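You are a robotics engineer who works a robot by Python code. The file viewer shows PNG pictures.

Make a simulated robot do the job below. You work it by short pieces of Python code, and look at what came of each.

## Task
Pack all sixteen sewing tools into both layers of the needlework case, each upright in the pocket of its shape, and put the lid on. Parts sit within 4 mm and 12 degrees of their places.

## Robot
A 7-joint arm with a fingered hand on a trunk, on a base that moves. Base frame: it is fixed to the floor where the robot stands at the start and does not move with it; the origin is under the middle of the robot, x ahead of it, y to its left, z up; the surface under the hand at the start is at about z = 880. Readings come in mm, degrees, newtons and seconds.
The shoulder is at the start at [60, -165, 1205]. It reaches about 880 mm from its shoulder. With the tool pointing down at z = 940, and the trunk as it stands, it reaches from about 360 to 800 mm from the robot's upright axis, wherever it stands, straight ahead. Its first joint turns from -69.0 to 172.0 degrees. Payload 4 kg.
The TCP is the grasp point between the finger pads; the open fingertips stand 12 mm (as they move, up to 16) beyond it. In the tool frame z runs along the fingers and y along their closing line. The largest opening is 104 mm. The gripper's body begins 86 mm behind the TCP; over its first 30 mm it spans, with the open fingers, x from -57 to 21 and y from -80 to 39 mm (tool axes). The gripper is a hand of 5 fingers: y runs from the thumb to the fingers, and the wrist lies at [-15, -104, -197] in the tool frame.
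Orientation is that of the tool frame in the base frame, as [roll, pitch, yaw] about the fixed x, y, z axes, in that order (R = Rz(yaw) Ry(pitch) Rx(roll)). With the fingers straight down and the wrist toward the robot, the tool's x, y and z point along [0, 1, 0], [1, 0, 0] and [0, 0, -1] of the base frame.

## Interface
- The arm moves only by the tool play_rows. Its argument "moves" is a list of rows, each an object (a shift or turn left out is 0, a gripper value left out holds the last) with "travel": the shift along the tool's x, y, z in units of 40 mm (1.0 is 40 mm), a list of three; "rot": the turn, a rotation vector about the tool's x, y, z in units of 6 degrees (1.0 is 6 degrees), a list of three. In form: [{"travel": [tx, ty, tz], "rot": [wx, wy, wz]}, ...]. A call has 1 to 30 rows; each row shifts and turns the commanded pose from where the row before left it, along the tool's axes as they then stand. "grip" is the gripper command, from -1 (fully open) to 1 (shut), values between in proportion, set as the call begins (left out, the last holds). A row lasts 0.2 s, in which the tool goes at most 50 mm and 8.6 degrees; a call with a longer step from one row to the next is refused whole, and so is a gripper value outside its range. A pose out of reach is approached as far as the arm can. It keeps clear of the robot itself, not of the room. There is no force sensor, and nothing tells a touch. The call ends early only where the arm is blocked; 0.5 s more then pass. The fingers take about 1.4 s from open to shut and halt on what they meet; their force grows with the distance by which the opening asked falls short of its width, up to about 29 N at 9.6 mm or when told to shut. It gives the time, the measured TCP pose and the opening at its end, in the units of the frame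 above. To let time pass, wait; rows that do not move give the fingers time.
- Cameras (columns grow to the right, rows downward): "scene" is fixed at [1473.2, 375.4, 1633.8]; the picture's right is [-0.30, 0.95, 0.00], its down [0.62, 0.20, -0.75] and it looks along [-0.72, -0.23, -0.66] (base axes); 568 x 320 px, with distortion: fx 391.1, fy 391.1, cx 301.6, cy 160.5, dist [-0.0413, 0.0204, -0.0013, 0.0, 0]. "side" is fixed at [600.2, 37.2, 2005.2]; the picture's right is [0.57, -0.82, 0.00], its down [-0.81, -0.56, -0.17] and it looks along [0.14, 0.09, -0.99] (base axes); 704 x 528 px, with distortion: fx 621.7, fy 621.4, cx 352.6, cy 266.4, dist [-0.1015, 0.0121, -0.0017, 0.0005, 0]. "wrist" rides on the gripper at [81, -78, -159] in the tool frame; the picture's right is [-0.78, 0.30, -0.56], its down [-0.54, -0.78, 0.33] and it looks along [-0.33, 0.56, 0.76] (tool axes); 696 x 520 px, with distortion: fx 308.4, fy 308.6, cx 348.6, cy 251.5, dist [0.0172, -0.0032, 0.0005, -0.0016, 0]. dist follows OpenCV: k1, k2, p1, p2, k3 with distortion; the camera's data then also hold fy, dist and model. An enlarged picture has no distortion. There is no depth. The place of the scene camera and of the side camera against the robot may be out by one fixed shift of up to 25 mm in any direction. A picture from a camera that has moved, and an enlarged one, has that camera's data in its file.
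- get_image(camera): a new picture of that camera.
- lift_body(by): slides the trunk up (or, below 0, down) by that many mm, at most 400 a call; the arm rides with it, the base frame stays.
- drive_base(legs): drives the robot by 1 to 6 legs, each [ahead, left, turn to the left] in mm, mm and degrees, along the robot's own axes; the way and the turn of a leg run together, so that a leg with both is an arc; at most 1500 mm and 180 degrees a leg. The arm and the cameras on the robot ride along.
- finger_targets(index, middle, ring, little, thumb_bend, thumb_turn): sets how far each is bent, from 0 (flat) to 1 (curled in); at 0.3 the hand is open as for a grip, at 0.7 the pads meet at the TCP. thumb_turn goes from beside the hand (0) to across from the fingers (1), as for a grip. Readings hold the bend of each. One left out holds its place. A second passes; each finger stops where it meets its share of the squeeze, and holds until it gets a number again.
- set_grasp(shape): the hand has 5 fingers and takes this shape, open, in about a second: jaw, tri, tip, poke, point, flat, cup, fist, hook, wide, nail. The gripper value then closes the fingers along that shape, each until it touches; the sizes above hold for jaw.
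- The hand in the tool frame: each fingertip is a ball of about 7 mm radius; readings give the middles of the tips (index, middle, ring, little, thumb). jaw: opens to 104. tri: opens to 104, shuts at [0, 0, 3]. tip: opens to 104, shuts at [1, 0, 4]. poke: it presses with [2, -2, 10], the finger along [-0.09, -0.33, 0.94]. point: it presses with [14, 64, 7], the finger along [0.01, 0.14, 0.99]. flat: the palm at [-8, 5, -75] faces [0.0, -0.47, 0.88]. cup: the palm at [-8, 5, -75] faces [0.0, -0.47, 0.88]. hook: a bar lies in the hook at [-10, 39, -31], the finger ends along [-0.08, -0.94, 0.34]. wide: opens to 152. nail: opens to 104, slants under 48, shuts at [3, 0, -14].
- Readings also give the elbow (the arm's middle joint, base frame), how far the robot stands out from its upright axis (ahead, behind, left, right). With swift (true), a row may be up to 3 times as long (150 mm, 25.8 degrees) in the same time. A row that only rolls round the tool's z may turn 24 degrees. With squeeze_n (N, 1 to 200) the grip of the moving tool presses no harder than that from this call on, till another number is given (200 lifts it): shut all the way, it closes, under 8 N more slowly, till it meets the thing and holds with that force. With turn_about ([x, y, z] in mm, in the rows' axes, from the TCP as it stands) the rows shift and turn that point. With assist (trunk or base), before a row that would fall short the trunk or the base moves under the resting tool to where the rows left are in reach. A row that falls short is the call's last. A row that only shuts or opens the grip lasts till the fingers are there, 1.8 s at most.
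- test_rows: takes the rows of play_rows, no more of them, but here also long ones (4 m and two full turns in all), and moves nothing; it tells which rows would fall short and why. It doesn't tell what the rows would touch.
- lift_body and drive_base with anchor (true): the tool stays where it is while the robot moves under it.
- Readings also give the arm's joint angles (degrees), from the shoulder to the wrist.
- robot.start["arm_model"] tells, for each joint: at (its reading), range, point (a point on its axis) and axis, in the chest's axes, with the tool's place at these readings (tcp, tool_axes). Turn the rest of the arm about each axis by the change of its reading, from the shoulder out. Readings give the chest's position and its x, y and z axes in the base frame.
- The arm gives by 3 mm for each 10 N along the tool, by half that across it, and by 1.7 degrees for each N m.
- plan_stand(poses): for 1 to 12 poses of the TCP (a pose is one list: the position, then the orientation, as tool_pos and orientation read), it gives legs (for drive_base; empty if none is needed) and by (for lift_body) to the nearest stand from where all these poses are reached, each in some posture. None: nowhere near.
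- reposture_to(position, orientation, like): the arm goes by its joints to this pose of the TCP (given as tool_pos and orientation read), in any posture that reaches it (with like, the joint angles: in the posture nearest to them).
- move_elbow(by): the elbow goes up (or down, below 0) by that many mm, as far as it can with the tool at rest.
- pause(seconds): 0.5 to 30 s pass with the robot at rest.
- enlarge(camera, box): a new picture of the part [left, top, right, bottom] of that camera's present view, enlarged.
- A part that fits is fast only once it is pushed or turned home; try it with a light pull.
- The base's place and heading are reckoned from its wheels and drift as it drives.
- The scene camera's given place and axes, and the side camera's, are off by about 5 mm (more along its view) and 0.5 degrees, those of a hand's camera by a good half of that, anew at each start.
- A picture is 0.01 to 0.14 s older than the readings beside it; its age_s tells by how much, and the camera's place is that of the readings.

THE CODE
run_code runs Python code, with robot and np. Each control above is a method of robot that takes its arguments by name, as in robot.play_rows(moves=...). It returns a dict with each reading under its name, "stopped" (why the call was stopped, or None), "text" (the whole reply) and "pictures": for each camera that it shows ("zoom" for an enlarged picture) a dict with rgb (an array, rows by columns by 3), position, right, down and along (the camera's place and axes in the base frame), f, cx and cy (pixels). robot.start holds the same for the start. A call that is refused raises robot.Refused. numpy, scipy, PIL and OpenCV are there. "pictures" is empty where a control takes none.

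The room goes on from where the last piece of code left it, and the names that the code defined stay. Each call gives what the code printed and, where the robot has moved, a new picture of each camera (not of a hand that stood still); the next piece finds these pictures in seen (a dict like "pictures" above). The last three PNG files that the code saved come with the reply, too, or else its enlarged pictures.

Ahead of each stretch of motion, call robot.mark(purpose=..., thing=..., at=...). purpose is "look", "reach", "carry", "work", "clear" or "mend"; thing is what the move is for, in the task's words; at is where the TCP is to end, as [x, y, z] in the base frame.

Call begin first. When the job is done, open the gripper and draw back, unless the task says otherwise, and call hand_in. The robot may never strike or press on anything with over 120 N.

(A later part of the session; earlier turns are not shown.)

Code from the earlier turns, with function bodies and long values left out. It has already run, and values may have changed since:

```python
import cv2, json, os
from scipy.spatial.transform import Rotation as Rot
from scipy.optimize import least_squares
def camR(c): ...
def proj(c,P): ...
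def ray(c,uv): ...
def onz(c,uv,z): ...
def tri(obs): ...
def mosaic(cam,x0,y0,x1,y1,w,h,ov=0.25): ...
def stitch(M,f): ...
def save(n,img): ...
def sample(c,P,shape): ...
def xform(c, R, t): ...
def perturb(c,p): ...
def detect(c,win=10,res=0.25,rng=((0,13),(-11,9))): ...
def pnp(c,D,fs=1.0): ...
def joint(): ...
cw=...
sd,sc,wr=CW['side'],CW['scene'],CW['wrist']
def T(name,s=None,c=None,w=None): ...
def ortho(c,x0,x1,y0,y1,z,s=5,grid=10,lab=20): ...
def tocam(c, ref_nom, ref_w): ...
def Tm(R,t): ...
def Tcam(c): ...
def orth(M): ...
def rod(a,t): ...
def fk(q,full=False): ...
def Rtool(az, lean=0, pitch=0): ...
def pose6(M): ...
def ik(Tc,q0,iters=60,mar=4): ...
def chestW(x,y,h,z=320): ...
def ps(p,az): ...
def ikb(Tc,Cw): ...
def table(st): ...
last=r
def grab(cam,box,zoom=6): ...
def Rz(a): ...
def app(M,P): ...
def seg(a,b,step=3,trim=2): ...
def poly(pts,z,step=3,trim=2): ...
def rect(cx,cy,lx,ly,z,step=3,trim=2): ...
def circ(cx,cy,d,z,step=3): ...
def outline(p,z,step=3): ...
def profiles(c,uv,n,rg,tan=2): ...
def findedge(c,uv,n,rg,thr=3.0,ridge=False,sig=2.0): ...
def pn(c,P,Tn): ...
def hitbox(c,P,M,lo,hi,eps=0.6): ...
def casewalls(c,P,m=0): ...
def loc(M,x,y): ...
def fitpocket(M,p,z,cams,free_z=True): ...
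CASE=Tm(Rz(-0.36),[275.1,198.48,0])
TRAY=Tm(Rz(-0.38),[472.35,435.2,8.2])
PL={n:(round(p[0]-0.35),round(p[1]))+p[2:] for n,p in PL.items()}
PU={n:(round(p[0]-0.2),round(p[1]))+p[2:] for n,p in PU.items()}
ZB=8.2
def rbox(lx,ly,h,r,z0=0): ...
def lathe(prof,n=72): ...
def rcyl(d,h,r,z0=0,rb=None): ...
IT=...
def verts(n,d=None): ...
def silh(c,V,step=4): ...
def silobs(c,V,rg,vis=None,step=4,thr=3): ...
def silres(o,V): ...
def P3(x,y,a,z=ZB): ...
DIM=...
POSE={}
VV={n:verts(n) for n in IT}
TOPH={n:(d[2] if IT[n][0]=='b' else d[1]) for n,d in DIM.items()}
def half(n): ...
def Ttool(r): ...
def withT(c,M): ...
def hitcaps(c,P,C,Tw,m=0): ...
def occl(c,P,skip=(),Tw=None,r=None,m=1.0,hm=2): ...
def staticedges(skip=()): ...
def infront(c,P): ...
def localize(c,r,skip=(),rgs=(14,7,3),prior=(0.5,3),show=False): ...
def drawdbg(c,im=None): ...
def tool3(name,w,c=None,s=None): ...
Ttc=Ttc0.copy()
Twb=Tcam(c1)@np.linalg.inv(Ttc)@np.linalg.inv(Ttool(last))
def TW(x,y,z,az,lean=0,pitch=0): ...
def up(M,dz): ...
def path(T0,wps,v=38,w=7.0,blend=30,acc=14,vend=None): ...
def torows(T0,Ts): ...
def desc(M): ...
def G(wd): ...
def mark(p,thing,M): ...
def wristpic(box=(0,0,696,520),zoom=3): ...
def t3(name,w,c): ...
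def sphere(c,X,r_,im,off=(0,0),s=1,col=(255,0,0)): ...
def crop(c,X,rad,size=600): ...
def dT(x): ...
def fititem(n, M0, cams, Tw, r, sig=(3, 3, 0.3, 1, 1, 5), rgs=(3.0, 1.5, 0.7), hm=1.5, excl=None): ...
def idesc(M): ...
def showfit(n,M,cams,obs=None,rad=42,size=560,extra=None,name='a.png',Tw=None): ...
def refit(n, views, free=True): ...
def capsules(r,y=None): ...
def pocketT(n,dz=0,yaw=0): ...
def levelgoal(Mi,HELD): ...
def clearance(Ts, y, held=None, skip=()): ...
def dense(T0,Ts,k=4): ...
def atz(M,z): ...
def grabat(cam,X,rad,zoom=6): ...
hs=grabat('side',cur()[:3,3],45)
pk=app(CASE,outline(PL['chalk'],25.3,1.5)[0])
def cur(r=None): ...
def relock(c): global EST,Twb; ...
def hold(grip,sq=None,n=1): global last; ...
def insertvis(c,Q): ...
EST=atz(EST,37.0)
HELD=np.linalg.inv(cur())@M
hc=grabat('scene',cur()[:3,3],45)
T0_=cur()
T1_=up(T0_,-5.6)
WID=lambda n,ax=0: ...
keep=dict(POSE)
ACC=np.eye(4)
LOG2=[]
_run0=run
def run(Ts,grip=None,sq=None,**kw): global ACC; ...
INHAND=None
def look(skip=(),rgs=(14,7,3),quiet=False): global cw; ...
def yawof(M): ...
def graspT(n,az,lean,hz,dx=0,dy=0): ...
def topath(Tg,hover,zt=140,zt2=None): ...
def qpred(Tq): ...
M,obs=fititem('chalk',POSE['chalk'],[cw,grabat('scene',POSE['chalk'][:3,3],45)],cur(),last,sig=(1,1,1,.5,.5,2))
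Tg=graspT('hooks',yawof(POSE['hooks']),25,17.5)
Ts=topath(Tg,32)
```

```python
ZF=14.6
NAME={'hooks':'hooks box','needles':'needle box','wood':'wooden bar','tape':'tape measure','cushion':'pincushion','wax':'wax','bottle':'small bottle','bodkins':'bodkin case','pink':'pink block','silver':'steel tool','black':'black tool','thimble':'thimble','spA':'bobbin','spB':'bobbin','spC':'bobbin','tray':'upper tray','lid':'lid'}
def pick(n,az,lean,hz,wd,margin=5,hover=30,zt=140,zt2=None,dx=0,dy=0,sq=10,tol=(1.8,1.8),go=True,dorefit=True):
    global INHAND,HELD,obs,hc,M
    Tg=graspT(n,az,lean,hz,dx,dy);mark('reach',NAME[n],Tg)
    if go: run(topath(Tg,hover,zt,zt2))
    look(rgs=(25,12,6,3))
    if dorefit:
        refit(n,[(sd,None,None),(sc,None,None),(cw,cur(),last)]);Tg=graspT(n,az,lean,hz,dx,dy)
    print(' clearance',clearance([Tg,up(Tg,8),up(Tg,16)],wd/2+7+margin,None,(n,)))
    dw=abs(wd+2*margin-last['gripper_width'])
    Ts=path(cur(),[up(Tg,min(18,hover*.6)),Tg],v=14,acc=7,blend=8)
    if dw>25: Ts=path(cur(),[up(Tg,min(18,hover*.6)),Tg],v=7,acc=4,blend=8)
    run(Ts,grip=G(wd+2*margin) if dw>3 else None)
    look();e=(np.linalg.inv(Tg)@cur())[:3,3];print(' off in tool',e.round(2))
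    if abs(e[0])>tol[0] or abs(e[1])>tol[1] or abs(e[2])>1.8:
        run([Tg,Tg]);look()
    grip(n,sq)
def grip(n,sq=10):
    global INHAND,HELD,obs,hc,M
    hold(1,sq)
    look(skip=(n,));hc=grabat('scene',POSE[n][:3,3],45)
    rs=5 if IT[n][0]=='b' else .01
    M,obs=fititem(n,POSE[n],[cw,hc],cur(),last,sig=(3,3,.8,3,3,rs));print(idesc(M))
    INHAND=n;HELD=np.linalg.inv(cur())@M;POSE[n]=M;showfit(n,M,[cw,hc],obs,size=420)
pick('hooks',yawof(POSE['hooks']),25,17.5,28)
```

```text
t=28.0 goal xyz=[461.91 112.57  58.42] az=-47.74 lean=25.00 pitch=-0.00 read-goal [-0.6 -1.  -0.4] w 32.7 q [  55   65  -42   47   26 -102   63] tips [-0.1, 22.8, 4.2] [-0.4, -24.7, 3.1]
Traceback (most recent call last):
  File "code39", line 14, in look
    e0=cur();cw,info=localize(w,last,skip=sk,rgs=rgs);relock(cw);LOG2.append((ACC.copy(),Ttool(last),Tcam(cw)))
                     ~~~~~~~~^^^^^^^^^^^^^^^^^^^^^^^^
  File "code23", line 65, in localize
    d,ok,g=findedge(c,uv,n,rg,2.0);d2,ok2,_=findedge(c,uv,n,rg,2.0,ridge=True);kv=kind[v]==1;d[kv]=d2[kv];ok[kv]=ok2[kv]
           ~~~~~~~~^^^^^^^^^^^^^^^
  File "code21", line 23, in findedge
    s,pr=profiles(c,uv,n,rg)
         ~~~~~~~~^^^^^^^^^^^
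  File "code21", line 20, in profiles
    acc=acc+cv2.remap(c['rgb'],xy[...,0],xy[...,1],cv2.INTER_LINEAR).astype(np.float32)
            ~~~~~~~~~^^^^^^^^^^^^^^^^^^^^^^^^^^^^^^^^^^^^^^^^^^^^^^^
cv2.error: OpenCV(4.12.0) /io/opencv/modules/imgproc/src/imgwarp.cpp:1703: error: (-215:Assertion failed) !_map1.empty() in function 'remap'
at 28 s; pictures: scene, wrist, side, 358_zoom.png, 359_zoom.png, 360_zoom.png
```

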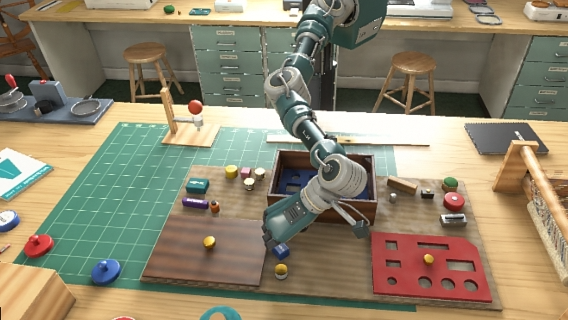

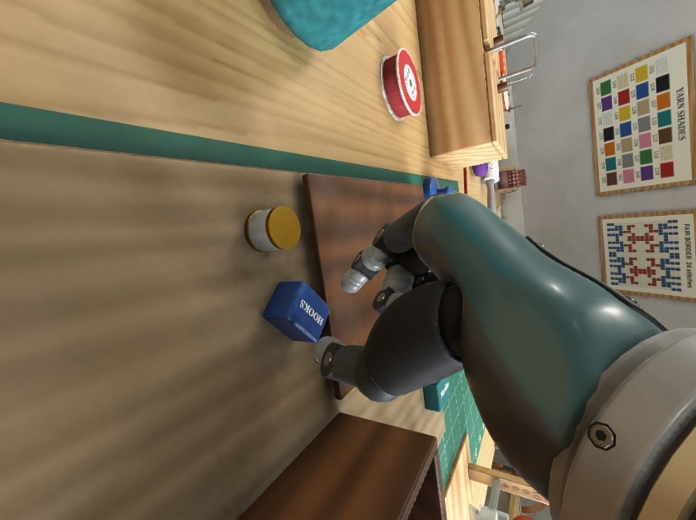

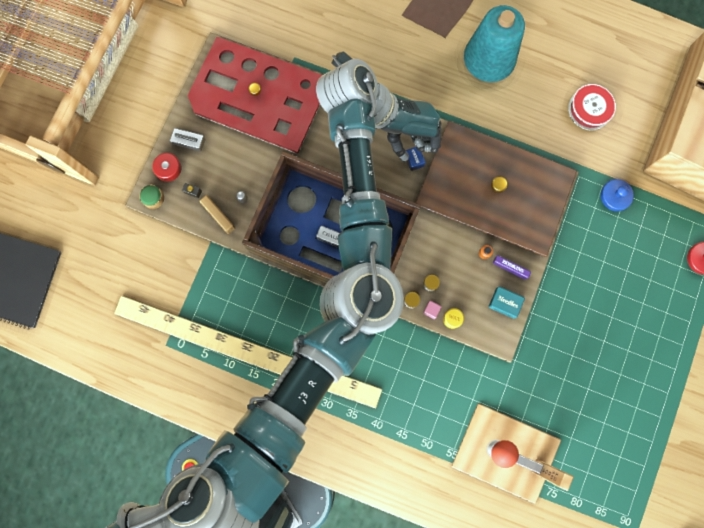

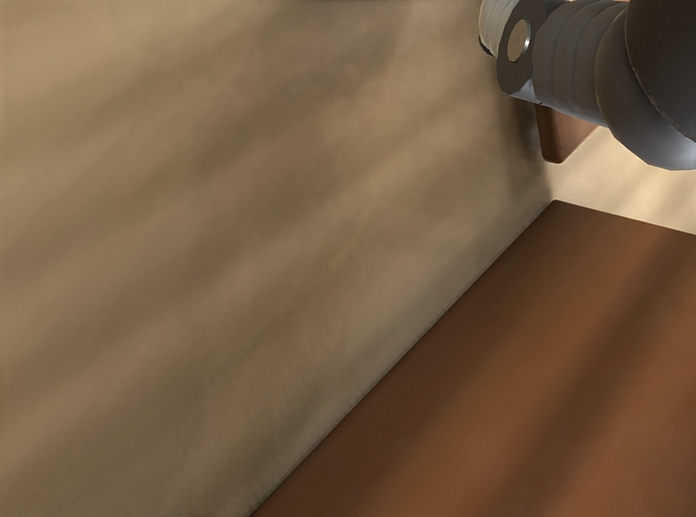

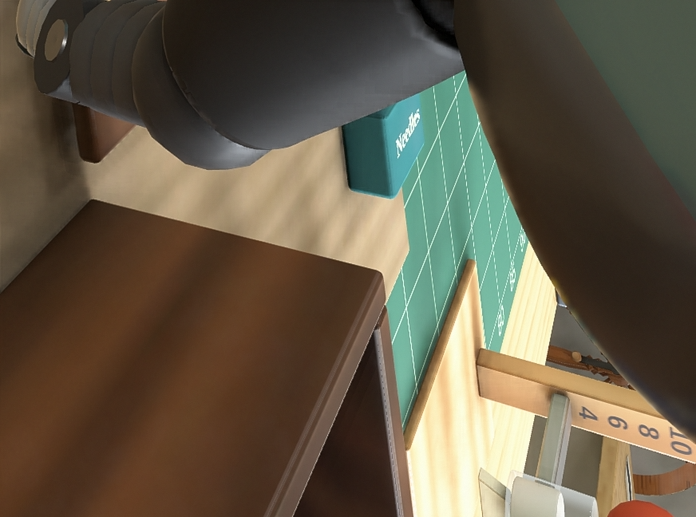

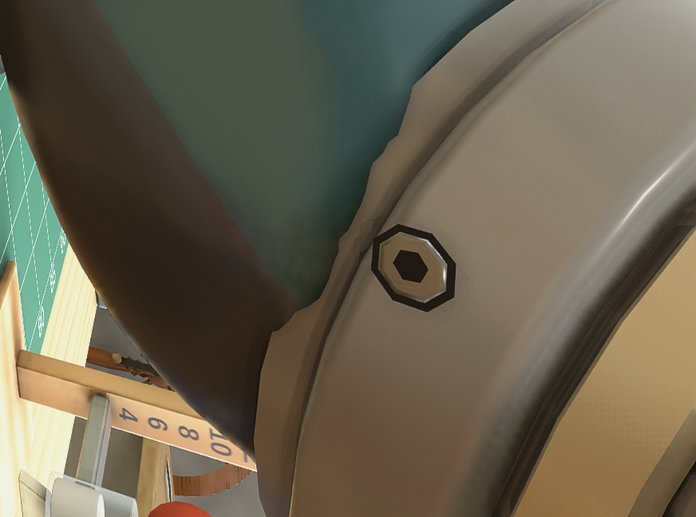

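```python
print('elbow W',app(Twb,[last['elbow']]))
def fitbox(x0,z0,cams,vis,fixz=True):
    x=np.array(x0,float);mk=lambda x:app(Tm(Rz(x[2]),[x[0],x[1],0]),rbox(x[3],x[4],x[5]-x[7],x[6],x[7]))
    for rg in (8,4,3):
        obs=[silobs(c,mk(x),rg,vis,step=8) for c in cams]
        res=least_squares(lambda x:np.concatenate([silres(o,mk(x)) for o in obs]+[(x-x0)*np.array([.01,.01,.01,.1,.1,.5,3,3 if fixz else .5])]),x,loss='cauchy',f_scale=.5);x=res.x
    print(x.round(2),np.mean(np.abs(res.fun)<1).round(2));return x,mk(x)
keep=dict(POSE);POSE['chalk']=P3(339.42,402.99,-.35)
def itemsocc(c,Q):
    h=np.zeros(len(Q),bool)
    for n,M_ in POSE.items():
        a,b=half(n);h|=hitbox(c,Q,M_,(-a-2,-b-2,0),(a+2,b+2,TOPH[n]+2))
    return h
xc,VCASE=fitbox([275.1,198.5,-.36,175,255,90,2,8.2],0,[sd,sc,wr],lambda c,Q,uv,n:~itemsocc(c,Q))
xl,VLID=fitbox([466.3,-47.5,-.36,175,255,21.2,2,13.2],0,[sd,sc,wr],lambda c,Q,uv,n:~itemsocc(c,Q)&~casewalls(c,Q,1),False)
xb,VBOARD=fitbox([370.2,197.5,-.36,378,758,8.2,1.5,0],0,[sd,sc,wr],lambda c,Q,uv,n:~occl(c,Q,m=2))
POSE.update(keep)
```

```text
elbow W [[150.05 101.13 245.97]]
[275.62 199.03  -0.38 175.18 256.72  85.71   0.52   8.11] 0.82
[466.21 -47.35  -0.35 175.1  255.2   20.57  -7.12  18.36] 0.67
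[370.24 197.47  -0.39 380.28 759.22   8.06   1.53  -0.22] 0.95
at 28 s; pictures: none, as the robot has not moved
```

```python
VCASE0=rbox(174.6,254.6,81.8,1.3,8.2);VLID0=rbox(174.6,254.6,7.6,1.3,5.2);LID=Tm(Rz(-.35),[466.25,-47.4,ZB])
_verts=verts
def verts(n,d=None):
    d=IT[n][1] if d is None else d;V=_verts(n,d)
    if n=='bottle': V=np.vstack([V,lathe([(6.3,29.5)],36)])
    if n=='thimble': V=lathe([(d[0]/2,0),(d[0]/2,1),(d[0]/2-1.1,d[1]-5),(d[0]/2-2.5,d[1]-1.5),(3,d[1])])
    return V
for n in ('bottle','thimble'): VV[n]=verts(n)
def goodsil(n,Ql):
    # parts of an outline that the convex model describes
    z=Ql[:,2]
    if n in('spA','spB','spC'): return (z<1)|(z>21.4)
    if n=='bottle': return z<20.5
    if n=='cushion': return z<17
    if n=='thimble': return z<15
    return np.ones(len(z),bool)
def persp(c,V,i0,i1,t):
    z=(V-np.array(c['position']))@camR(c)[2];return t*z[i0]/(t*z[i0]+(1-t)*z[i1])
def silobs(c,V,rg,vis=None,step=4,thr=3):
    uv,n,i0,i1,t=silh(c,V,step);t=persp(c,V,i0,i1,t);H,W=c['rgb'].shape[:2]
    m=(uv[:,0]>0)&(uv[:,0]<W)&(uv[:,1]>0)&(uv[:,1]<H);uv,n,i0,i1,t=uv[m],n[m],i0[m],i1[m],t[m]
    if not m.any(): return c,uv,n,i0,i1,t
    d,ok,g=findedge(c,uv,n,rg,thr)
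    if vis is not None: ok&=vis(c,V[i0]*(1-t[:,None])+V[i1]*t[:,None],uv,n)
    return c,(uv+n*d[:,None])[ok],n[ok],i0[ok],i1[ok],t[ok]
def boxedges(M,lx,ly,z0,z1,r,c,step=6):
    # outline edges of a bevelled box as seen from c
    o=app(np.linalg.inv(M),[c['position']])[0];h=np.array([lx/2,ly/2,(z1-z0)/2]);ce=np.array([0,0,(z0+z1)/2]);E=[]
    for ax in range(3):
        a,b=[k_ for k_ in range(3) if k_!=ax]
        for sa in(1,-1):
            for sb in(1,-1):
                fa=(o[a]-ce[a])*sa>h[a];fb=(o[b]-ce[b])*sb>h[b]
                if fa==fb: continue
                p=ce.copy();p[a]+=sa*(h[a]-r);p[b]+=sb*(h[b]-r);v=(p-o);v[ax]=0;v/=np.linalg.norm(v);nn=np.zeros(3);nn[a],nn[b]=v[b],-v[a]
                if nn[a]*sa+nn[b]*sb<0:nn=-nn
                p=p+nn*r;d=np.zeros(3);d[ax]=h[ax]
                if h[ax]>8:E.append(seg(p-d,p+d,step,5))
    if not E: return np.zeros((0,3)),np.zeros((0,3))
    return app(M,np.vstack([e[0] for e in E])),np.vstack([e[1] for e in E])@M[:3,:3].T
BOARD=Tm(Rz(-.39),[370.24,197.47,0])
def localize(c,r,skip=(),rgs=(14,7,3),prior=(0.4,2.5),show=False):
    P,T_,kind=staticedges(skip);c0=c;p=np.zeros(6)
    for nme,a in [('case',(CASE,174.6,254.6,8.2,90,1.3)),('lid',(LID,174.8,254.8,5.2,12.8,1.3)),('board',(BOARD,380.2,759.2,-.2,8.1,1.5))]:
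        if nme in skip: continue
        P2,T2=boxedges(*a,c,8 if nme=='board' else 5)
        if nme=='case': m=P2[:,2]>10;P2,T2=P2[m],T2[m]
        if nme=='lid': m=P2[:,2]>LID[2,3]+9;P2,T2=P2[m],T2[m]
        P=np.r_[P,P2];T_=np.r_[T_,T2];kind=np.r_[kind,np.full(len(P2),{'case':2,'lid':3,'board':4}[nme])]
    for rg in rgs:
        c=perturb(c0,p);Tw=Tcam(c)@np.linalg.inv(Ttc)
        v=infront(c,P);dv=c['position']-P;dv/=np.linalg.norm(dv,axis=1,keepdims=True);v&=~((kind==1)&(dv[:,2]<.35))
        v[v]=~occl(c,(P+dv*np.where(kind>=2,6,0)[:,None])[v],(),Tw,r);Pv=P[v];uv,n=pn(c,Pv,T_[v])
        d,ok,g=findedge(c,uv,n,rg,2.0);d2,ok2,_=findedge(c,uv,n,rg,2.0,ridge=True);kv=kind[v]==1;d[kv]=d2[kv];ok[kv]=ok2[kv]
        tg=(uv+n*d[:,None])[ok];nn=n[ok];PP=Pv[ok];wt=np.where(kind[v][ok]>=2,.4,1.)
        for nme,M in POSE.items():
            if nme in skip: continue
            V=app(M,VV[nme])
            if not infront(c,V).all(): continue
            _,t2,n2,i0,i1,t=silobs(c,V,rg,lambda c,Q,uv,n:~occl(c,Q,(nme,),Tw,r)&goodsil(nme,app(np.linalg.inv(M),Q)),step=8)
            tg=np.r_[tg,t2];nn=np.r_[nn,n2];PP=np.r_[PP,V[i0]*(1-t[:,None])+V[i1]*t[:,None]];wt=np.r_[wt,np.full(len(t),.7)]
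        w=np.r_[[1/np.radians(prior[0])]*3,[1/prior[1]]*3]*1.0;fs=max(rg/5,.6)
        raw=lambda p:((proj(perturb(c0,p),PP)-tg)*nn).sum(1)
        def f(p):
            e=raw(p)*wt;return np.r_[np.sign(e)*fs*np.sqrt(np.log1p((e/fs)**2)),p*w]
        res=least_squares(f,p,x_scale=[1e-3]*3+[.3]*3);p=res.x
    c=perturb(c0,p);e=np.abs(raw(p));inl=e<1.2
    J=res.jac;cov=np.linalg.inv(J.T@J)
    info='n=%d inl=%.2f med=%.2fpx dp=%s dr=%s sd=%s'%(len(e),inl.mean(),np.median(e),p[3:].round(2),np.degrees(p[:3]).round(2),np.sqrt(np.diag(cov))[3:].round(2))
    c['dbg']=(proj(c,PP),inl)
    return c,info
_run1=run
def run(Ts,grip=None,sq=None,**kw):
    _run1(Ts,grip,sq,**kw);el=app(Twb,[last['elbow']])[0]
    if el[2]<300: print(' elbow',el.round())
look(rgs=(25,12,6,3))
save('a.png',cv2.resize(drawdbg(cw),None,fx=.6,fy=.6,interpolation=cv2.INTER_AREA))
```

```text
look n=228 inl=0.77 med=0.53px sd=[0.3  0.47 0.6 ] xyz=[461.26 112.44  56.83] az=-47.80 lean=25.30 pitch=0.16 shift [-0.65 -0.13 -1.59]
at 28 s; pictures: a.png
```

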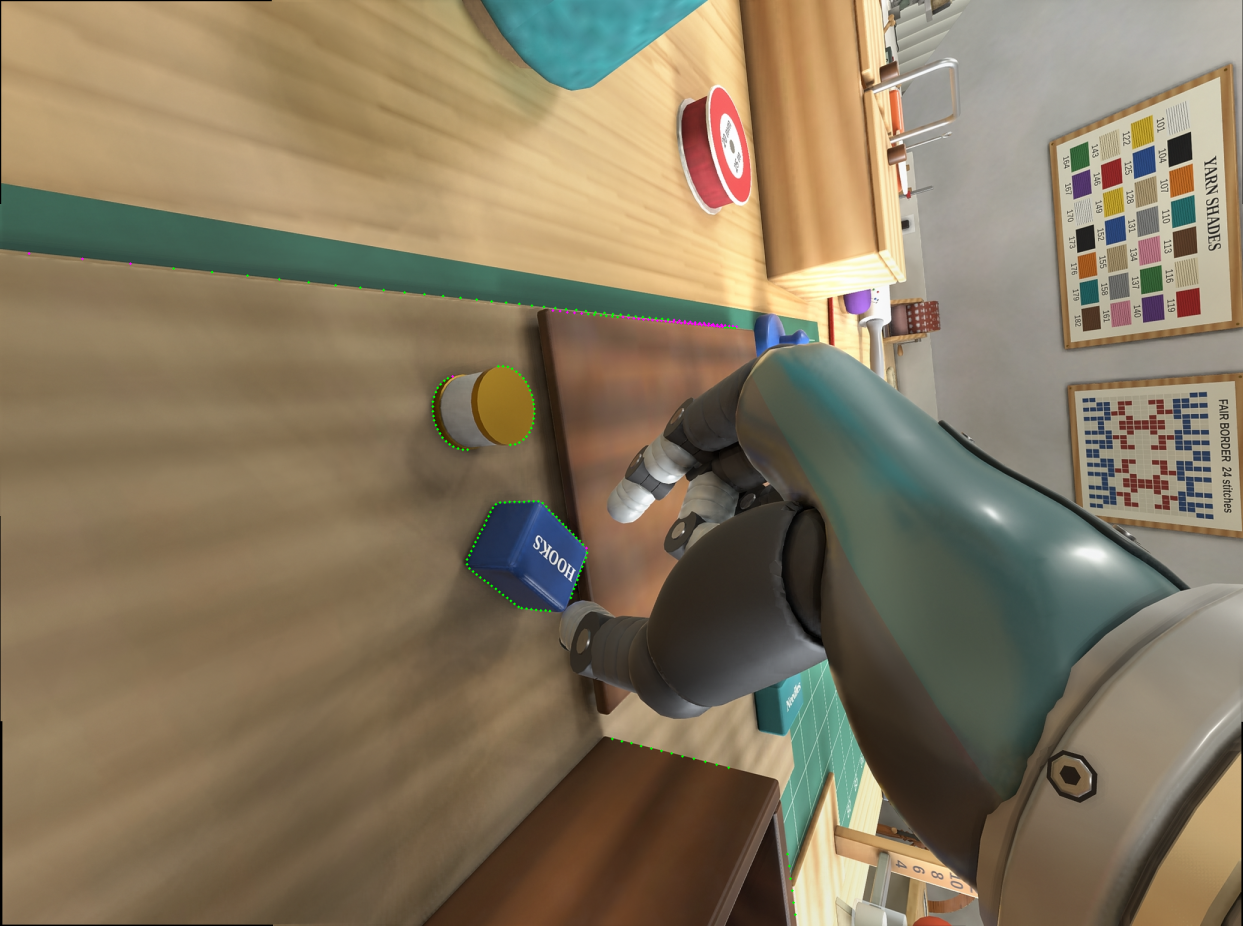

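```python
def armcaps():
    C=Twb@Tm(orth(np.array(last['chest axes']).T),last['chest position']);p=app(C,fk(last['joint angles'],True)[1]);Tw=cur()
    w=app(Tw,[[-15,-104,-197],[-15,-60,-140],[81,-78,-159]])
    return [(p[1],p[3],70),(p[3],p[5],55),(p[5],w[0],62),(w[0],w[1],45),(w[0],w[2],14),(w[2],w[2]+1,28)]
_occl=occl
def occl(c,P,skip=(),Tw=None,r=None,m=1.0,hm=2):
    h=_occl(c,P,skip,Tw,r,m,hm)
    if Tw is not None and c['position'][2]>700: h|=hitcaps(c,P,armcaps(),np.eye(4))
    return h
def look(skip=(),rgs=(14,7,3),quiet=False,prior=(.4,2.5)):
    global cw
    w=wristpic();n=INHAND;sk=tuple(skip)
    if n in IT: POSE[n]=cur()@HELD
    if n: sk+=(n,)
    e0=cur();cw,info=localize(w,last,skip=sk,rgs=rgs,prior=prior);relock(cw);LOG2.append((ACC.copy(),Ttool(last),Tcam(cw),info))
    if not quiet: print(' look',info.split(' dp')[0],'sd'+info.split('sd')[1],desc(cur()),'shift',(cur()[:3,3]-e0[:3,3]).round(2))
    if n in IT: POSE[n]=cur()@HELD
def measure(n,M0,sig,size=400,extra=None,rgs=(3.,1.5,.7)):
    global hc,hs,obs
    X=M0[:3,3]+[0,0,10];hc=grabat('scene',X,45);hs=grabat('side',X,45);cams=[cw,hc,hs]
    sig=list(sig)
    if IT[n][0]=='c': sig[5]=.01
    M,obs=fititem(n,M0,cams,cur(),last,sig=sig,rgs=rgs,excl=lambda c,Ql:~goodsil(n,Ql));print('  ',idesc(M))
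    use=[i for i in range(3) if i==0 or len(obs[i][1])>5]
    showfit(n,M,[cams[i] for i in use],[obs[i] for i in use],size=size,extra=extra);return M
def grip(n,sq=10):
    global INHAND,HELD,M
    hold(1,sq)
    look(skip=(n,),prior=(.06,.6))
    M=measure(n,POSE[n],(3,3,.8,3,3,5))
    INHAND=n;HELD=np.linalg.inv(cur())@M;POSE[n]=M
pick('hooks',yawof(POSE['hooks']),25,17.5,28,go=False,dorefit=False)
```

```text
look n=227 inl=0.81 med=0.50px sd=[0.3  0.45 0.58] xyz=[461.26 112.52  56.79] az=-47.83 lean=25.42 pitch=0.28 shift [ 0.01  0.08 -0.03]
 clearance {'lid': 5.0, 'spA': 18.1}
t=29.3 goal xyz=[461.91 112.57  28.42] az=-47.74 lean=25.00 pitch=-0.00 read-goal [ 0.8  1.  -0. ] w 37.5 q [ 54  64 -46  44  29 -99  65] tips [-0.2, 25.5, 4.9] [-0.7, -26.9, 3.5]
 elbow [149. 104. 240.]
 look n=165 inl=0.82 med=0.44px sd=[0.37 0.43 0.66] xyz=[461.57 113.56  29.55] az=-47.94 lean=25.25 pitch=-0.30 shift [-0.34  0.99  1.13]
 off in tool [-0.1  -0.96 -1.2 ]
t=30.5 None w 24.9 tips [-0.7, 17.9, 3.2] [0.2, -19.4, 3.8]
 look n=111 inl=0.79 med=0.51px sd=[0.18 0.23 0.23] xyz=[461.91 112.99  29.51] az=-47.93 lean=25.25 pitch=-0.30 shift [ 0.34 -0.58 -0.04]
 fit hooks dx [ 0.2  -0.31  0.07  0.79  0.06  0.33] sd [0.09 0.09 0.13 0.7  0.65 0.39] n [103, 57, 86] inl 0.91
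   pos=[461.02 111.52   8.27] yaw=-47.41 tilt=[-0.54 -0.58]
at 30 s; pictures: scene, wrist, side, a.png
```

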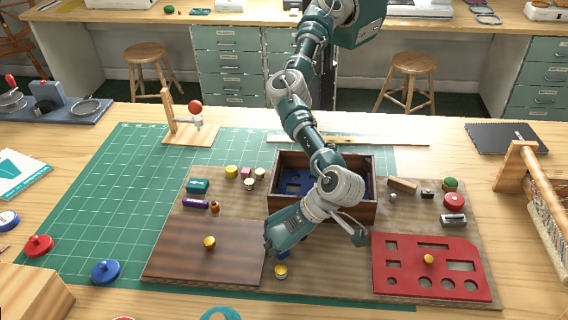

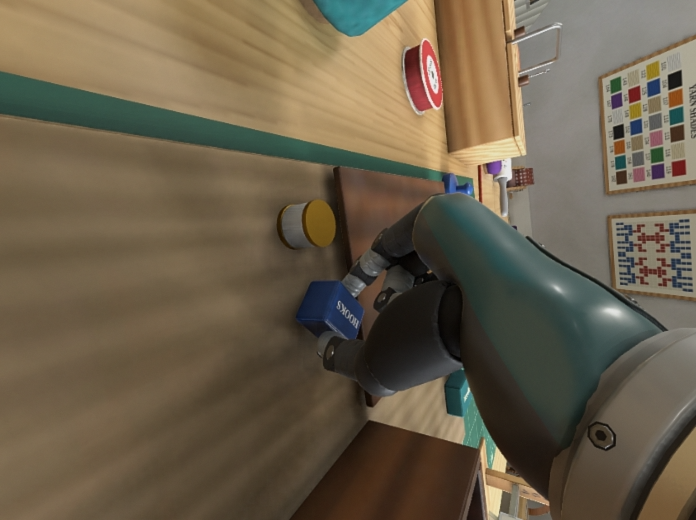

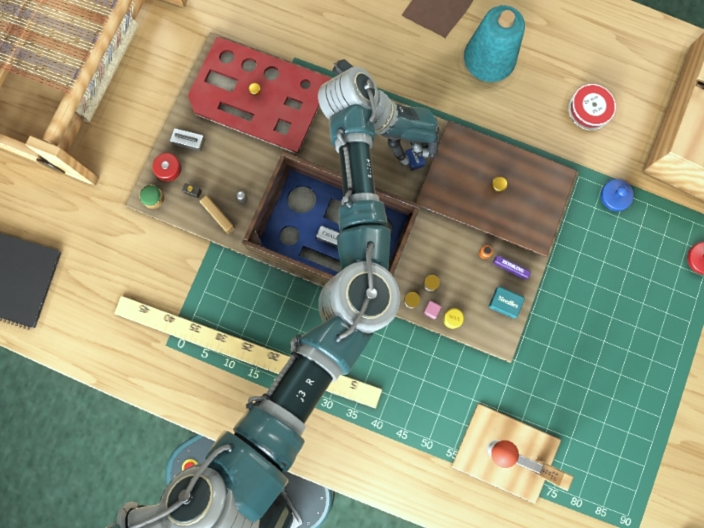

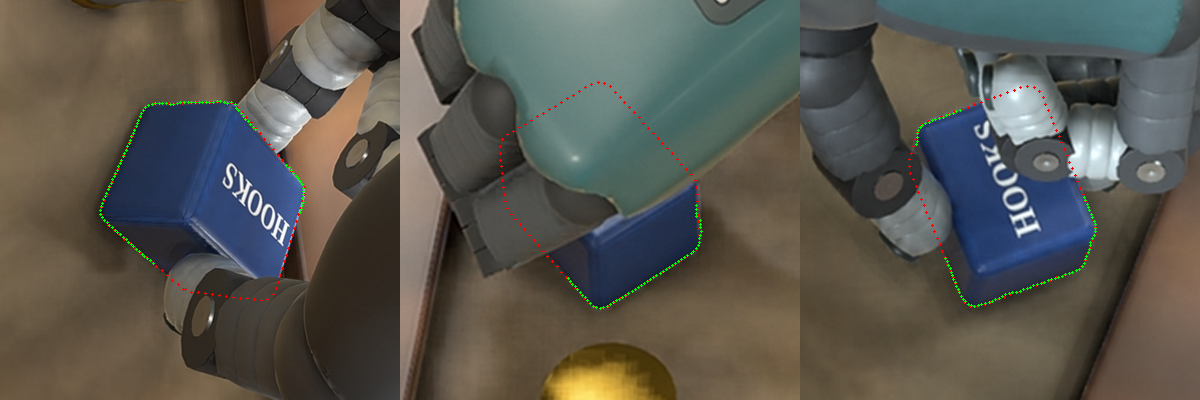

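```python
def blendT(A,B,g):
    D=np.linalg.inv(A)@B;return A@Tm(Rot.from_rotvec(Rot.from_matrix(D[:3,:3]).as_rotvec()*g).as_matrix(),D[:3,3]*g)
def slot(n,dz,yaw=0):
    if n in PL: return CASE@Tm(Rz(yaw),[PL[n][0],PL[n][1],25.3+dz])
    p=PU[SLOT.get(n,n)];return TRAY@Tm(Rz(yaw),[p[0],p[1],14.05+dz])
SLOT={}
def slotline(n):
    return app(CASE,outline(PL[n],25.3,1.5)[0]) if n in PL else app(TRAY,outline(PU[SLOT.get(n,n)],14.05,1.5)[0])
def goal(n,dz,az):
    Mi=slot(n,dz);Tq=Mi@np.linalg.inv(HELD);a=np.degrees(np.arctan2(Tq[1,1],Tq[0,1]));d=(az-a+180)%360-180
    if IT[n][0]=='b':
        k_=90 if n=='pink' else 180;d=k_*round(d/k_)
    return slot(n,dz,d)@np.linalg.inv(HELD)
def sloterr(n,M):
    D=np.linalg.inv(slot(n,0))@M;e=D[:2,3];yw=0
    if IT[n][0]=='b':
        k_=90 if n=='pink' else 180;yw=(yawof(D)+k_/2)%k_-k_/2
        worst=max(abs(e[0])+abs(np.radians(yw))*half(n)[1],abs(e[1])+abs(np.radians(yw))*half(n)[0])
    else: worst=np.linalg.norm(e)
    print('  => %s off=%s dz=%.2f yaw=%.2f tilt=%s worst=%.2f'%(n,e.round(2),D[2,3],yw,np.degrees(D[:2,2]).round(1),worst));return worst,D[2,3],np.degrees(np.linalg.norm(D[:2,2]))
KN=0
def fine(n,sig=(1,1,.4,2,2,3)):
    global HELD,EST,KN,M
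    pred=cur();look();M=measure(n,cur()@HELD,sig,extra=slotline(n));HELD=np.linalg.inv(cur())@M;POSE[n]=M
    KN+=1;EST=blendT(pred,cur(),max(1/KN,.4));return sloterr(n,M)
def carry(n,az,zt=140,zt2=None,h1=5,h2=1.6,minclr=1.0):
    global KN
    zt2=zt if zt2 is None else zt2
    Tp=goal(n,h1,az);T0_=cur();y=last['gripper_width']/2+6.5
    Ts=path(T0_,[atz(T0_,zt),atz(Tp,zt2),Tp],v=34,blend=[35,22],acc=12,vend=7)
    cl=clearance(dense(T0_,Ts)[3:],y,app(HELD,VV[n][::3]),(n,));print(' carry',len(Ts),cl,'release',clearance([goal(n,-8,az)],y+4,None,(n,)),qpred(Tp))
    if cl.get('wall',99)<minclr: raise RuntimeError('too near the wall')
    mark('carry',NAME[n],goal(n,-9,az));run(Ts+[Tp]);KN=0;fine(n)
    Tq=goal(n,h2,az);run(path(cur(),[Tq],v=5,w=2,acc=4)+[Tq]);return fine(n)
carry('hooks',0)
```

```text
carry 16 {'lid': 10.0, 'wall': 18.1} release {'wall': 15.4} (array([ 14, 114, -50, 124,  47, -70,  89]), np.float64(0.0))
t=34.6 goal xyz=[263.12 122.5   51.51] az=-0.88 lean=26.04 pitch=-0.23 read-goal [-1.9  0.9 -1. ] w 24.0 q [ 38 108 -66 125  43 -78  83] tips [-0.7, 17.9, 3.2] [0.2, -19.4, 3.8]
 look n=548 inl=0.89 med=0.39px sd=[0.06 0.07 0.08] xyz=[262.06 121.8   51.23] az=-0.42 lean=25.42 pitch=0.02 shift [-1.06 -0.7  -0.28]
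 fit hooks dx [-0.23  0.93  0.93 -0.88  1.19 -0.58] sd [0.12 0.11 0.13 0.55 0.79 0.47] n [103, 63, 30] inl 0.86
   pos=[262.12 120.78  30.94] yaw=-0.47 tilt=[0.93 0.25]
  => hooks off=[-1.5   0.22] dz=5.64 yaw=-0.11 tilt=[0.9 0.3] worst=1.53
t=35.7 goal xyz=[263.23 121.48  47.18] az=-0.31 lean=25.16 pitch=0.95 read-goal [ 0.3 -0.6 -1.2] w 24.0 q [ 38 108 -67 125  41 -78  84] tips [-0.7, 17.9, 3.2] [0.2, -19.4, 3.8]
 look n=482 inl=0.92 med=0.33px sd=[0.06 0.07 0.08] xyz=[264.03 121.16  45.61] az=-0.26 lean=25.34 pitch=0.96 shift [ 0.81 -0.32 -1.57]
 fit hooks dx [ 0.01  0.14  0.18 -0.11  0.25 -0.12] sd [0.11 0.11 0.12 0.54 0.74 0.46] n [103, 62, 28] inl 0.90
   pos=[264.36 120.28  25.51] yaw=-0.43 tilt=[0.24 0.28]
  => hooks off=[ 0.75 -0.26] dz=0.21 yaw=-0.07 tilt=[0.2 0.3] worst=0.77
at 36 s; pictures: scene, wrist, side, a.png
```

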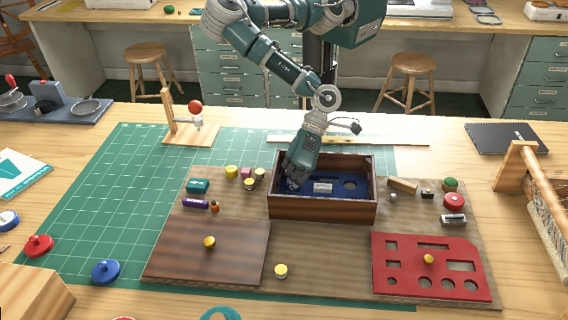

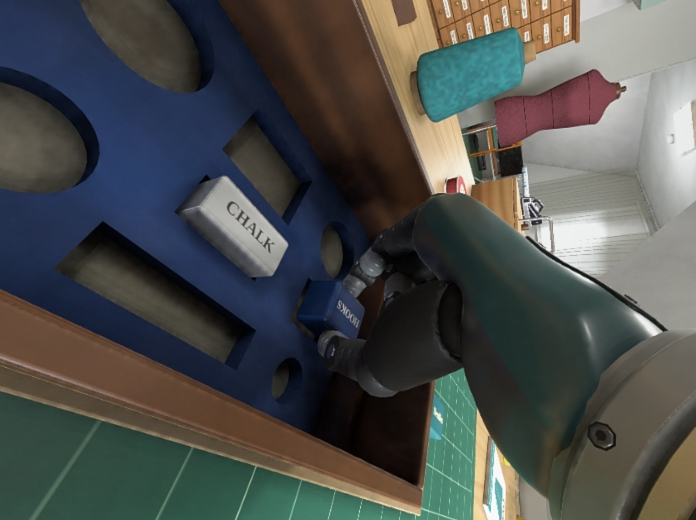

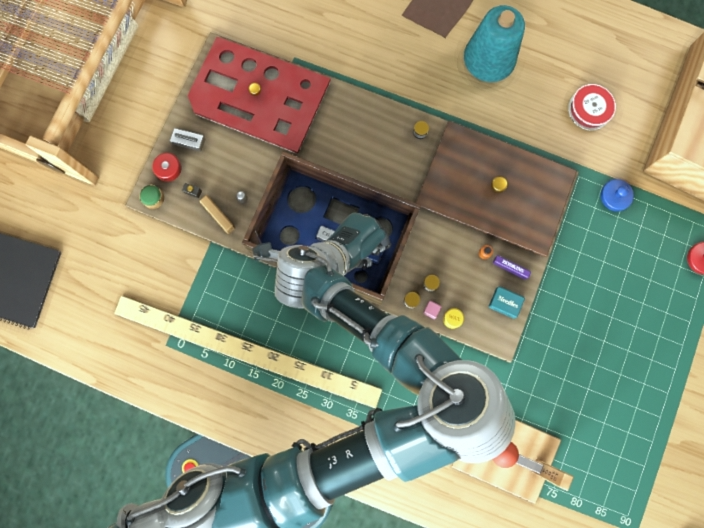

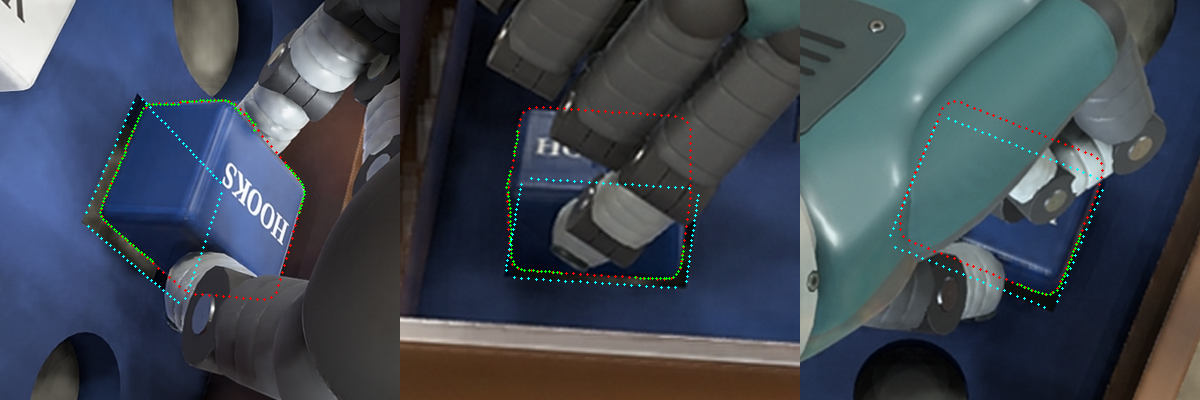

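```python
def insert(n,az,rel=None,d1=3.5,tipclr=0.8):
    global INHAND,M
    z0=(np.linalg.inv(slot(n,0))@cur()@HELD)[2,3]
    Ta=goal(n,max(z0,.6),az);Tb=goal(n,-d1,az)
    run([Ta,goal(n,min(z0,.6)-1.3,az),Tb]);w_,dz,tl=fine(n,(1.5,1.5,1.5,5,5,3))
    if dz>-d1+1.8 or tl>3.2 or w_>1.7: print('NOT IN');return False
    return finish(n,az,rel,tipclr)
def finish(n,az,rel=None,tipclr=0.8):
    global INHAND,M
    top=slot(n,0)[2,3];ft=np.array(last['fingertips'])[[0,4]]
    low=app(goal(n,0,az),ft)[:,2].min()-7-top
    dep=min(9.6,low-tipclr);Tc=goal(n,-dep,az);print(' depth',round(dep,1))
    run(path(cur(),[Tc],v=3.5,acc=4))
    mark('clear',NAME[n],up(Tc,100))
    M0=cur()@HELD;hold(G(rel if rel else WD[n]+8));INHAND=None
    fl=ZF if n in PL else top-10
    POSE[n]=Tm(Rz(yawof(M0)),[*slot(n,0)[:2,3],fl]);look(skip=(n,),prior=(.3,1.5))
    M=measure(n,POSE[n],(1,1,3,2,2,2),extra=slotline(n),rgs=(2.5,1.2,.7));sloterr(n,M);POSE[n]=M;return True
WD={'hooks':28,'needles':52,'wood':78,'tape':50,'cushion':41,'wax':34,'bottle':22}
insert('hooks',0)
```

```text
t=36.8 goal xyz=[263.2  121.33  41.9 ] az=-0.19 lean=25.05 pitch=1.20 read-goal [-0.2 -1.  -0.1] w 24.0 q [ 38 108 -68 125  41 -77  85] tips [-0.7, 17.9, 3.2] [0.2, -19.4, 3.8]
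 look n=468 inl=0.92 med=0.35px sd=[0.06 0.07 0.09] xyz=[262.88 121.11  41.7 ] az=-0.27 lean=25.27 pitch=0.92 shift [-0.32 -0.22 -0.21]
 fit hooks dx [-0.12  0.27 -0.3  -1.33 -1.07  0.12] sd [0.15 0.16 0.24 0.83 1.24 0.66] n [49, 28, 28] inl 0.86
   pos=[263.34 120.17  21.3 ] yaw=-0.31 tilt=[-0.77  1.55]
  => hooks off=[-0.26 -0.38] dz=-4.00 yaw=0.05 tilt=[-0.8  1.5] worst=0.39
 depth 9.0
t=37.9 goal xyz=[263.42 120.93  36.71] az=-0.33 lean=23.72 pitch=0.14 read-goal [ 0.9 -0.3 -0.2] w 24.0 q [ 38 108 -69 124  42 -74  85] tips [-0.7, 17.9, 3.2] [0.2, -19.4, 3.8]
t=39.4 None w 34.1 tips [0.2, 22.4, 3.9] [0.3, -22.1, 3.1]
 look n=486 inl=0.89 med=0.31px sd=[0.05 0.07 0.08] xyz=[263.21 119.93  36.35] az=-0.21 lean=23.54 pitch=0.06 shift [-0.21 -1.01 -0.35]
 fit hooks dx [-0.26 -0.81 -0.29 -0.39 -0.05 -0.47] sd [0.23 0.22 0.3  0.83 1.53 0.76] n [57, 19, 0] inl 0.89
   pos=[263.36 119.64  14.31] yaw=-0.83 tilt=[-0.05  0.39]
  => hooks off=[-0.25 -0.91] dz=-10.99 yaw=-0.47 tilt=[-0.   0.4] worst=1.02
at 39 s; pictures: scene, wrist, side, a.png
```

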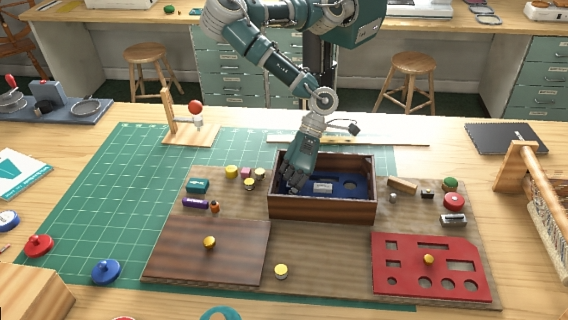

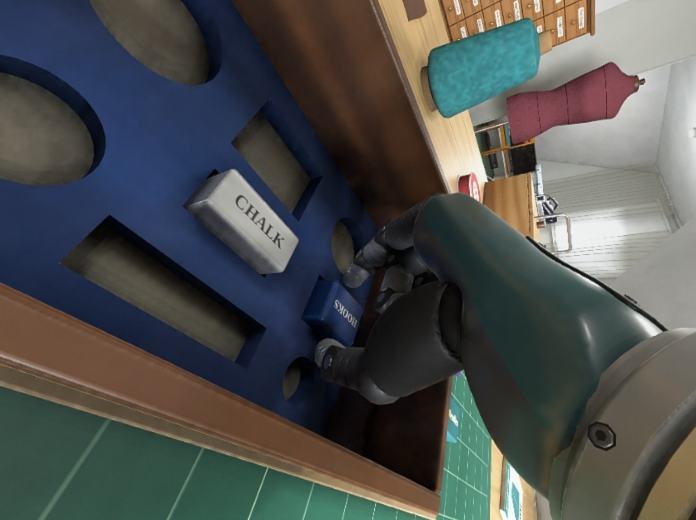

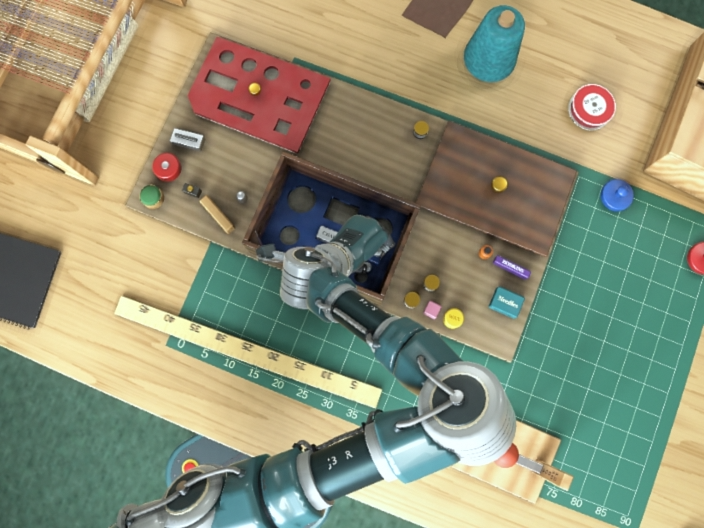

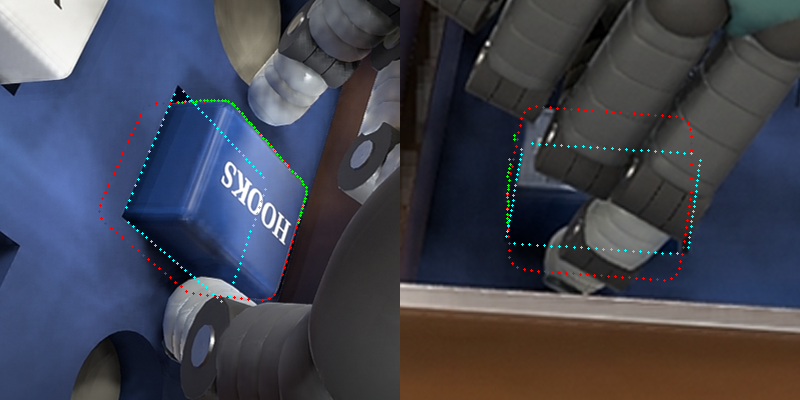

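```python
def scan(n,wd,azs,leans,hz=16,pitches=(0,),top=6,rel=4,ztop=None):
    res=[];p=slot(n,-9)[:3,3]
    for az in azs:
        for lean in leans:
            for pt in pitches:
                Tq=TW(p[0],p[1],p[2]+hz,az,lean,pt)@Tm(np.eye(3),[0,0,-3.])
                cl=clearance([up(Tq,z) for z in (0,4,8,16,25,35,45,55,70)],wd/2+7+rel,None,(n,))
                res.append((min(list(cl.values())+[20]),az,lean,pt,cl,Tq))
    res.sort(key=lambda a:-a[0])
    for r_ in res[:top]:print(r_[:5],*qpred(r_[5]))
scan('needles',52,[90,-90],[0,15,20,25,30],top=10)
for az,l in [(87.6,20),(87.6,25),(-92.4,0)]:
    Tg=graspT('needles',az,l,16);print(az,l,clearance([Tg],38,None,('needles',)),qpred(Tg))
Tg=graspT('needles',87.6,22,16);Ts=topath(Tg,32);print(clearance(dense(cur(),Ts),23))
print(robot.test_rows(moves=torows(cur(),Ts+[Tg]))['text']);save('a.png',np.zeros((8,8,3),np.uint8))
```

```text
(20, -90, 0, 0, {}) [  70   80  -82   88   69 -111  151] 0.3
(16.6, 90, 30, 0, {'wall': 16.6}) [ 29 114 -72 107   4   7  47] 0.0
(10.8, 90, 25, 0, {'wall': 10.8}) [ 15 115 -62 104  16  13  43] 0.0
(5.0, 90, 20, 0, {'wall': 5.0}) [  1 118 -55 101  27  21  39] 0.0
(4.4, -90, 15, 0, {'wall': 4.4}) [  93   74 -110   74   83 -111  137] 0.0
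(-0.6, 90, 15, 0, {'wall': -0.6}) [-13 123 -49  97  38  30  37] 0.0
(-1.5, -90, 20, 0, {'wall': -1.5}) [  96   71 -117   68   88 -111  132] 0.1
(-7.3, -90, 25, 0, {'wall': -7.3}) [  96   68 -121   62   93 -112  126] 0.2
(-10.0, 90, 0, 0, {'wall': -10.0}) [-45 135 -46  84  57  59  42] 0.3
(-12.7, -90, 30, 0, {'wall': -12.7}) [  95   64 -123   56   97 -113  120] 0.0
87.6 20 {} (array([  67,  125, -115,   67,   -7,   60,   41]), np.float64(0.0))
87.6 25 {} (array([  75,  129, -115,   71,  -15,   57,   42]), np.float64(0.0))
-92.4 0 {} (array([ 47, 117, -91,  91,  76, -72, 130]), np.float64(0.0))
{'hooks': 0.6, 'wall': 10.4, 'needles': 18.0}
every row is in reach
fingertips at the last pose, as now bent (base frame): [[847.0, -119.0, 908.0], [839.0, -147.0, 959.0], [851.0, -148.0, 973.0], [859.0, -148.0, 983.0], [853.0, -163.0, 908.0]]
at 39 s; pictures: scene, wrist, side, a.png
```

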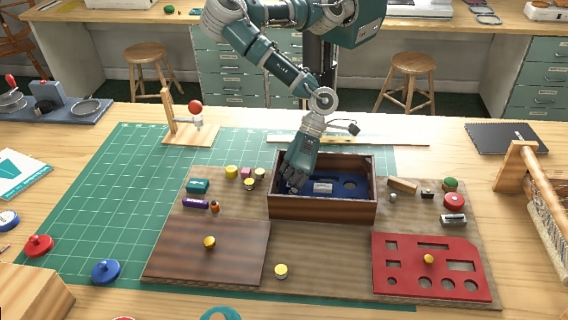

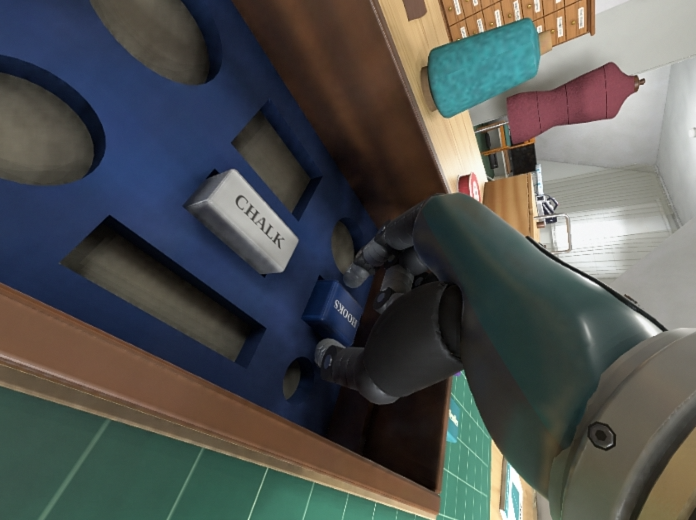

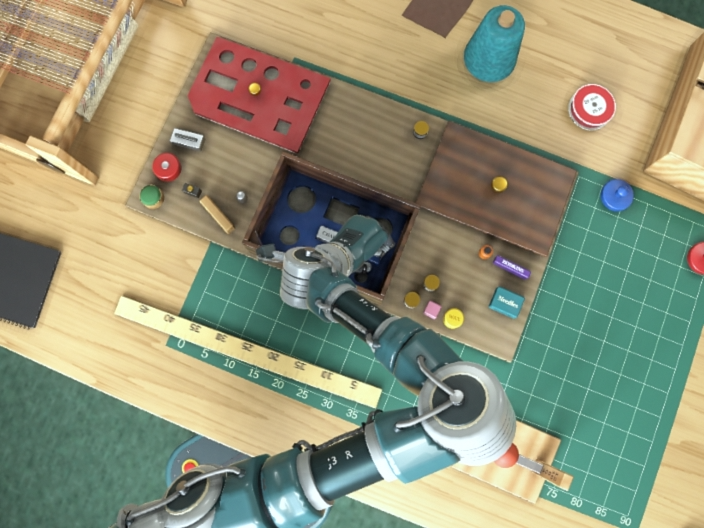

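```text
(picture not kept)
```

```python
pick('needles',yawof(POSE['needles'])+90,22,16,52,hover=32)
```

```text
t=44.6 goal xyz=[ 271.87 -134.49   58.98] az=87.59 lean=22.00 pitch=0.00 read-goal [-0.2 -0.5  1.1] w 36.1 q [  20  120 -112   72   43   67   13] tips [0.6, 24.2, 4.0] [-0.8, -25.4, 3.7]
 look n=616 inl=0.80 med=0.40px sd=[0.08 0.07 0.07] xyz=[ 270.29 -135.96   61.32] az=87.37 lean=21.97 pitch=-0.25 shift [-1.57 -1.46  2.34]
 refit needles [ 272.99 -134.54   -2.41   40.     52.     22.      3.2 ] -> [ 272.99 -134.43   -2.37   40.03   52.21   22.3     3.49] inl 0.99
 clearance {}
t=46.4 goal xyz=[ 271.87 -134.38   26.98] az=87.59 lean=22.00 pitch=0.00 read-goal [0.1 1.4 1.4] w 59.8 q [  22  115 -114   70   44   66   11] tips [-0.2, 37.5, 3.7] [0.0, -38.8, 3.0]
 look n=467 inl=0.78 med=0.42px sd=[0.09 0.08 0.1 ] xyz=[ 272.58 -133.42   27.51] az=87.84 lean=21.90 pitch=-0.06 shift [0.71 0.96 0.53]
 off in tool [-0.82  0.99 -0.24]
t=47.7 None w 45.2 tips [0.7, 31.2, 4.4] [-0.2, -31.4, 3.1]
 look n=391 inl=0.80 med=0.36px sd=[0.08 0.09 0.09] xyz=[ 272.78 -133.38   27.15] az=87.85 lean=21.88 pitch=-0.08 shift [ 0.2   0.04 -0.36]
 fit needles dx [ 0.22  1.61  0.27 -0.07  0.43 -0.32] sd [0.08 0.08 0.08 0.35 0.56 0.28] n [139, 107, 1] inl 0.98
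   pos=[ 273.16 -132.85    8.47] yaw=-2.68 tilt=[0.43 0.05]
at 48 s; pictures: scene, wrist, side, a.png
```

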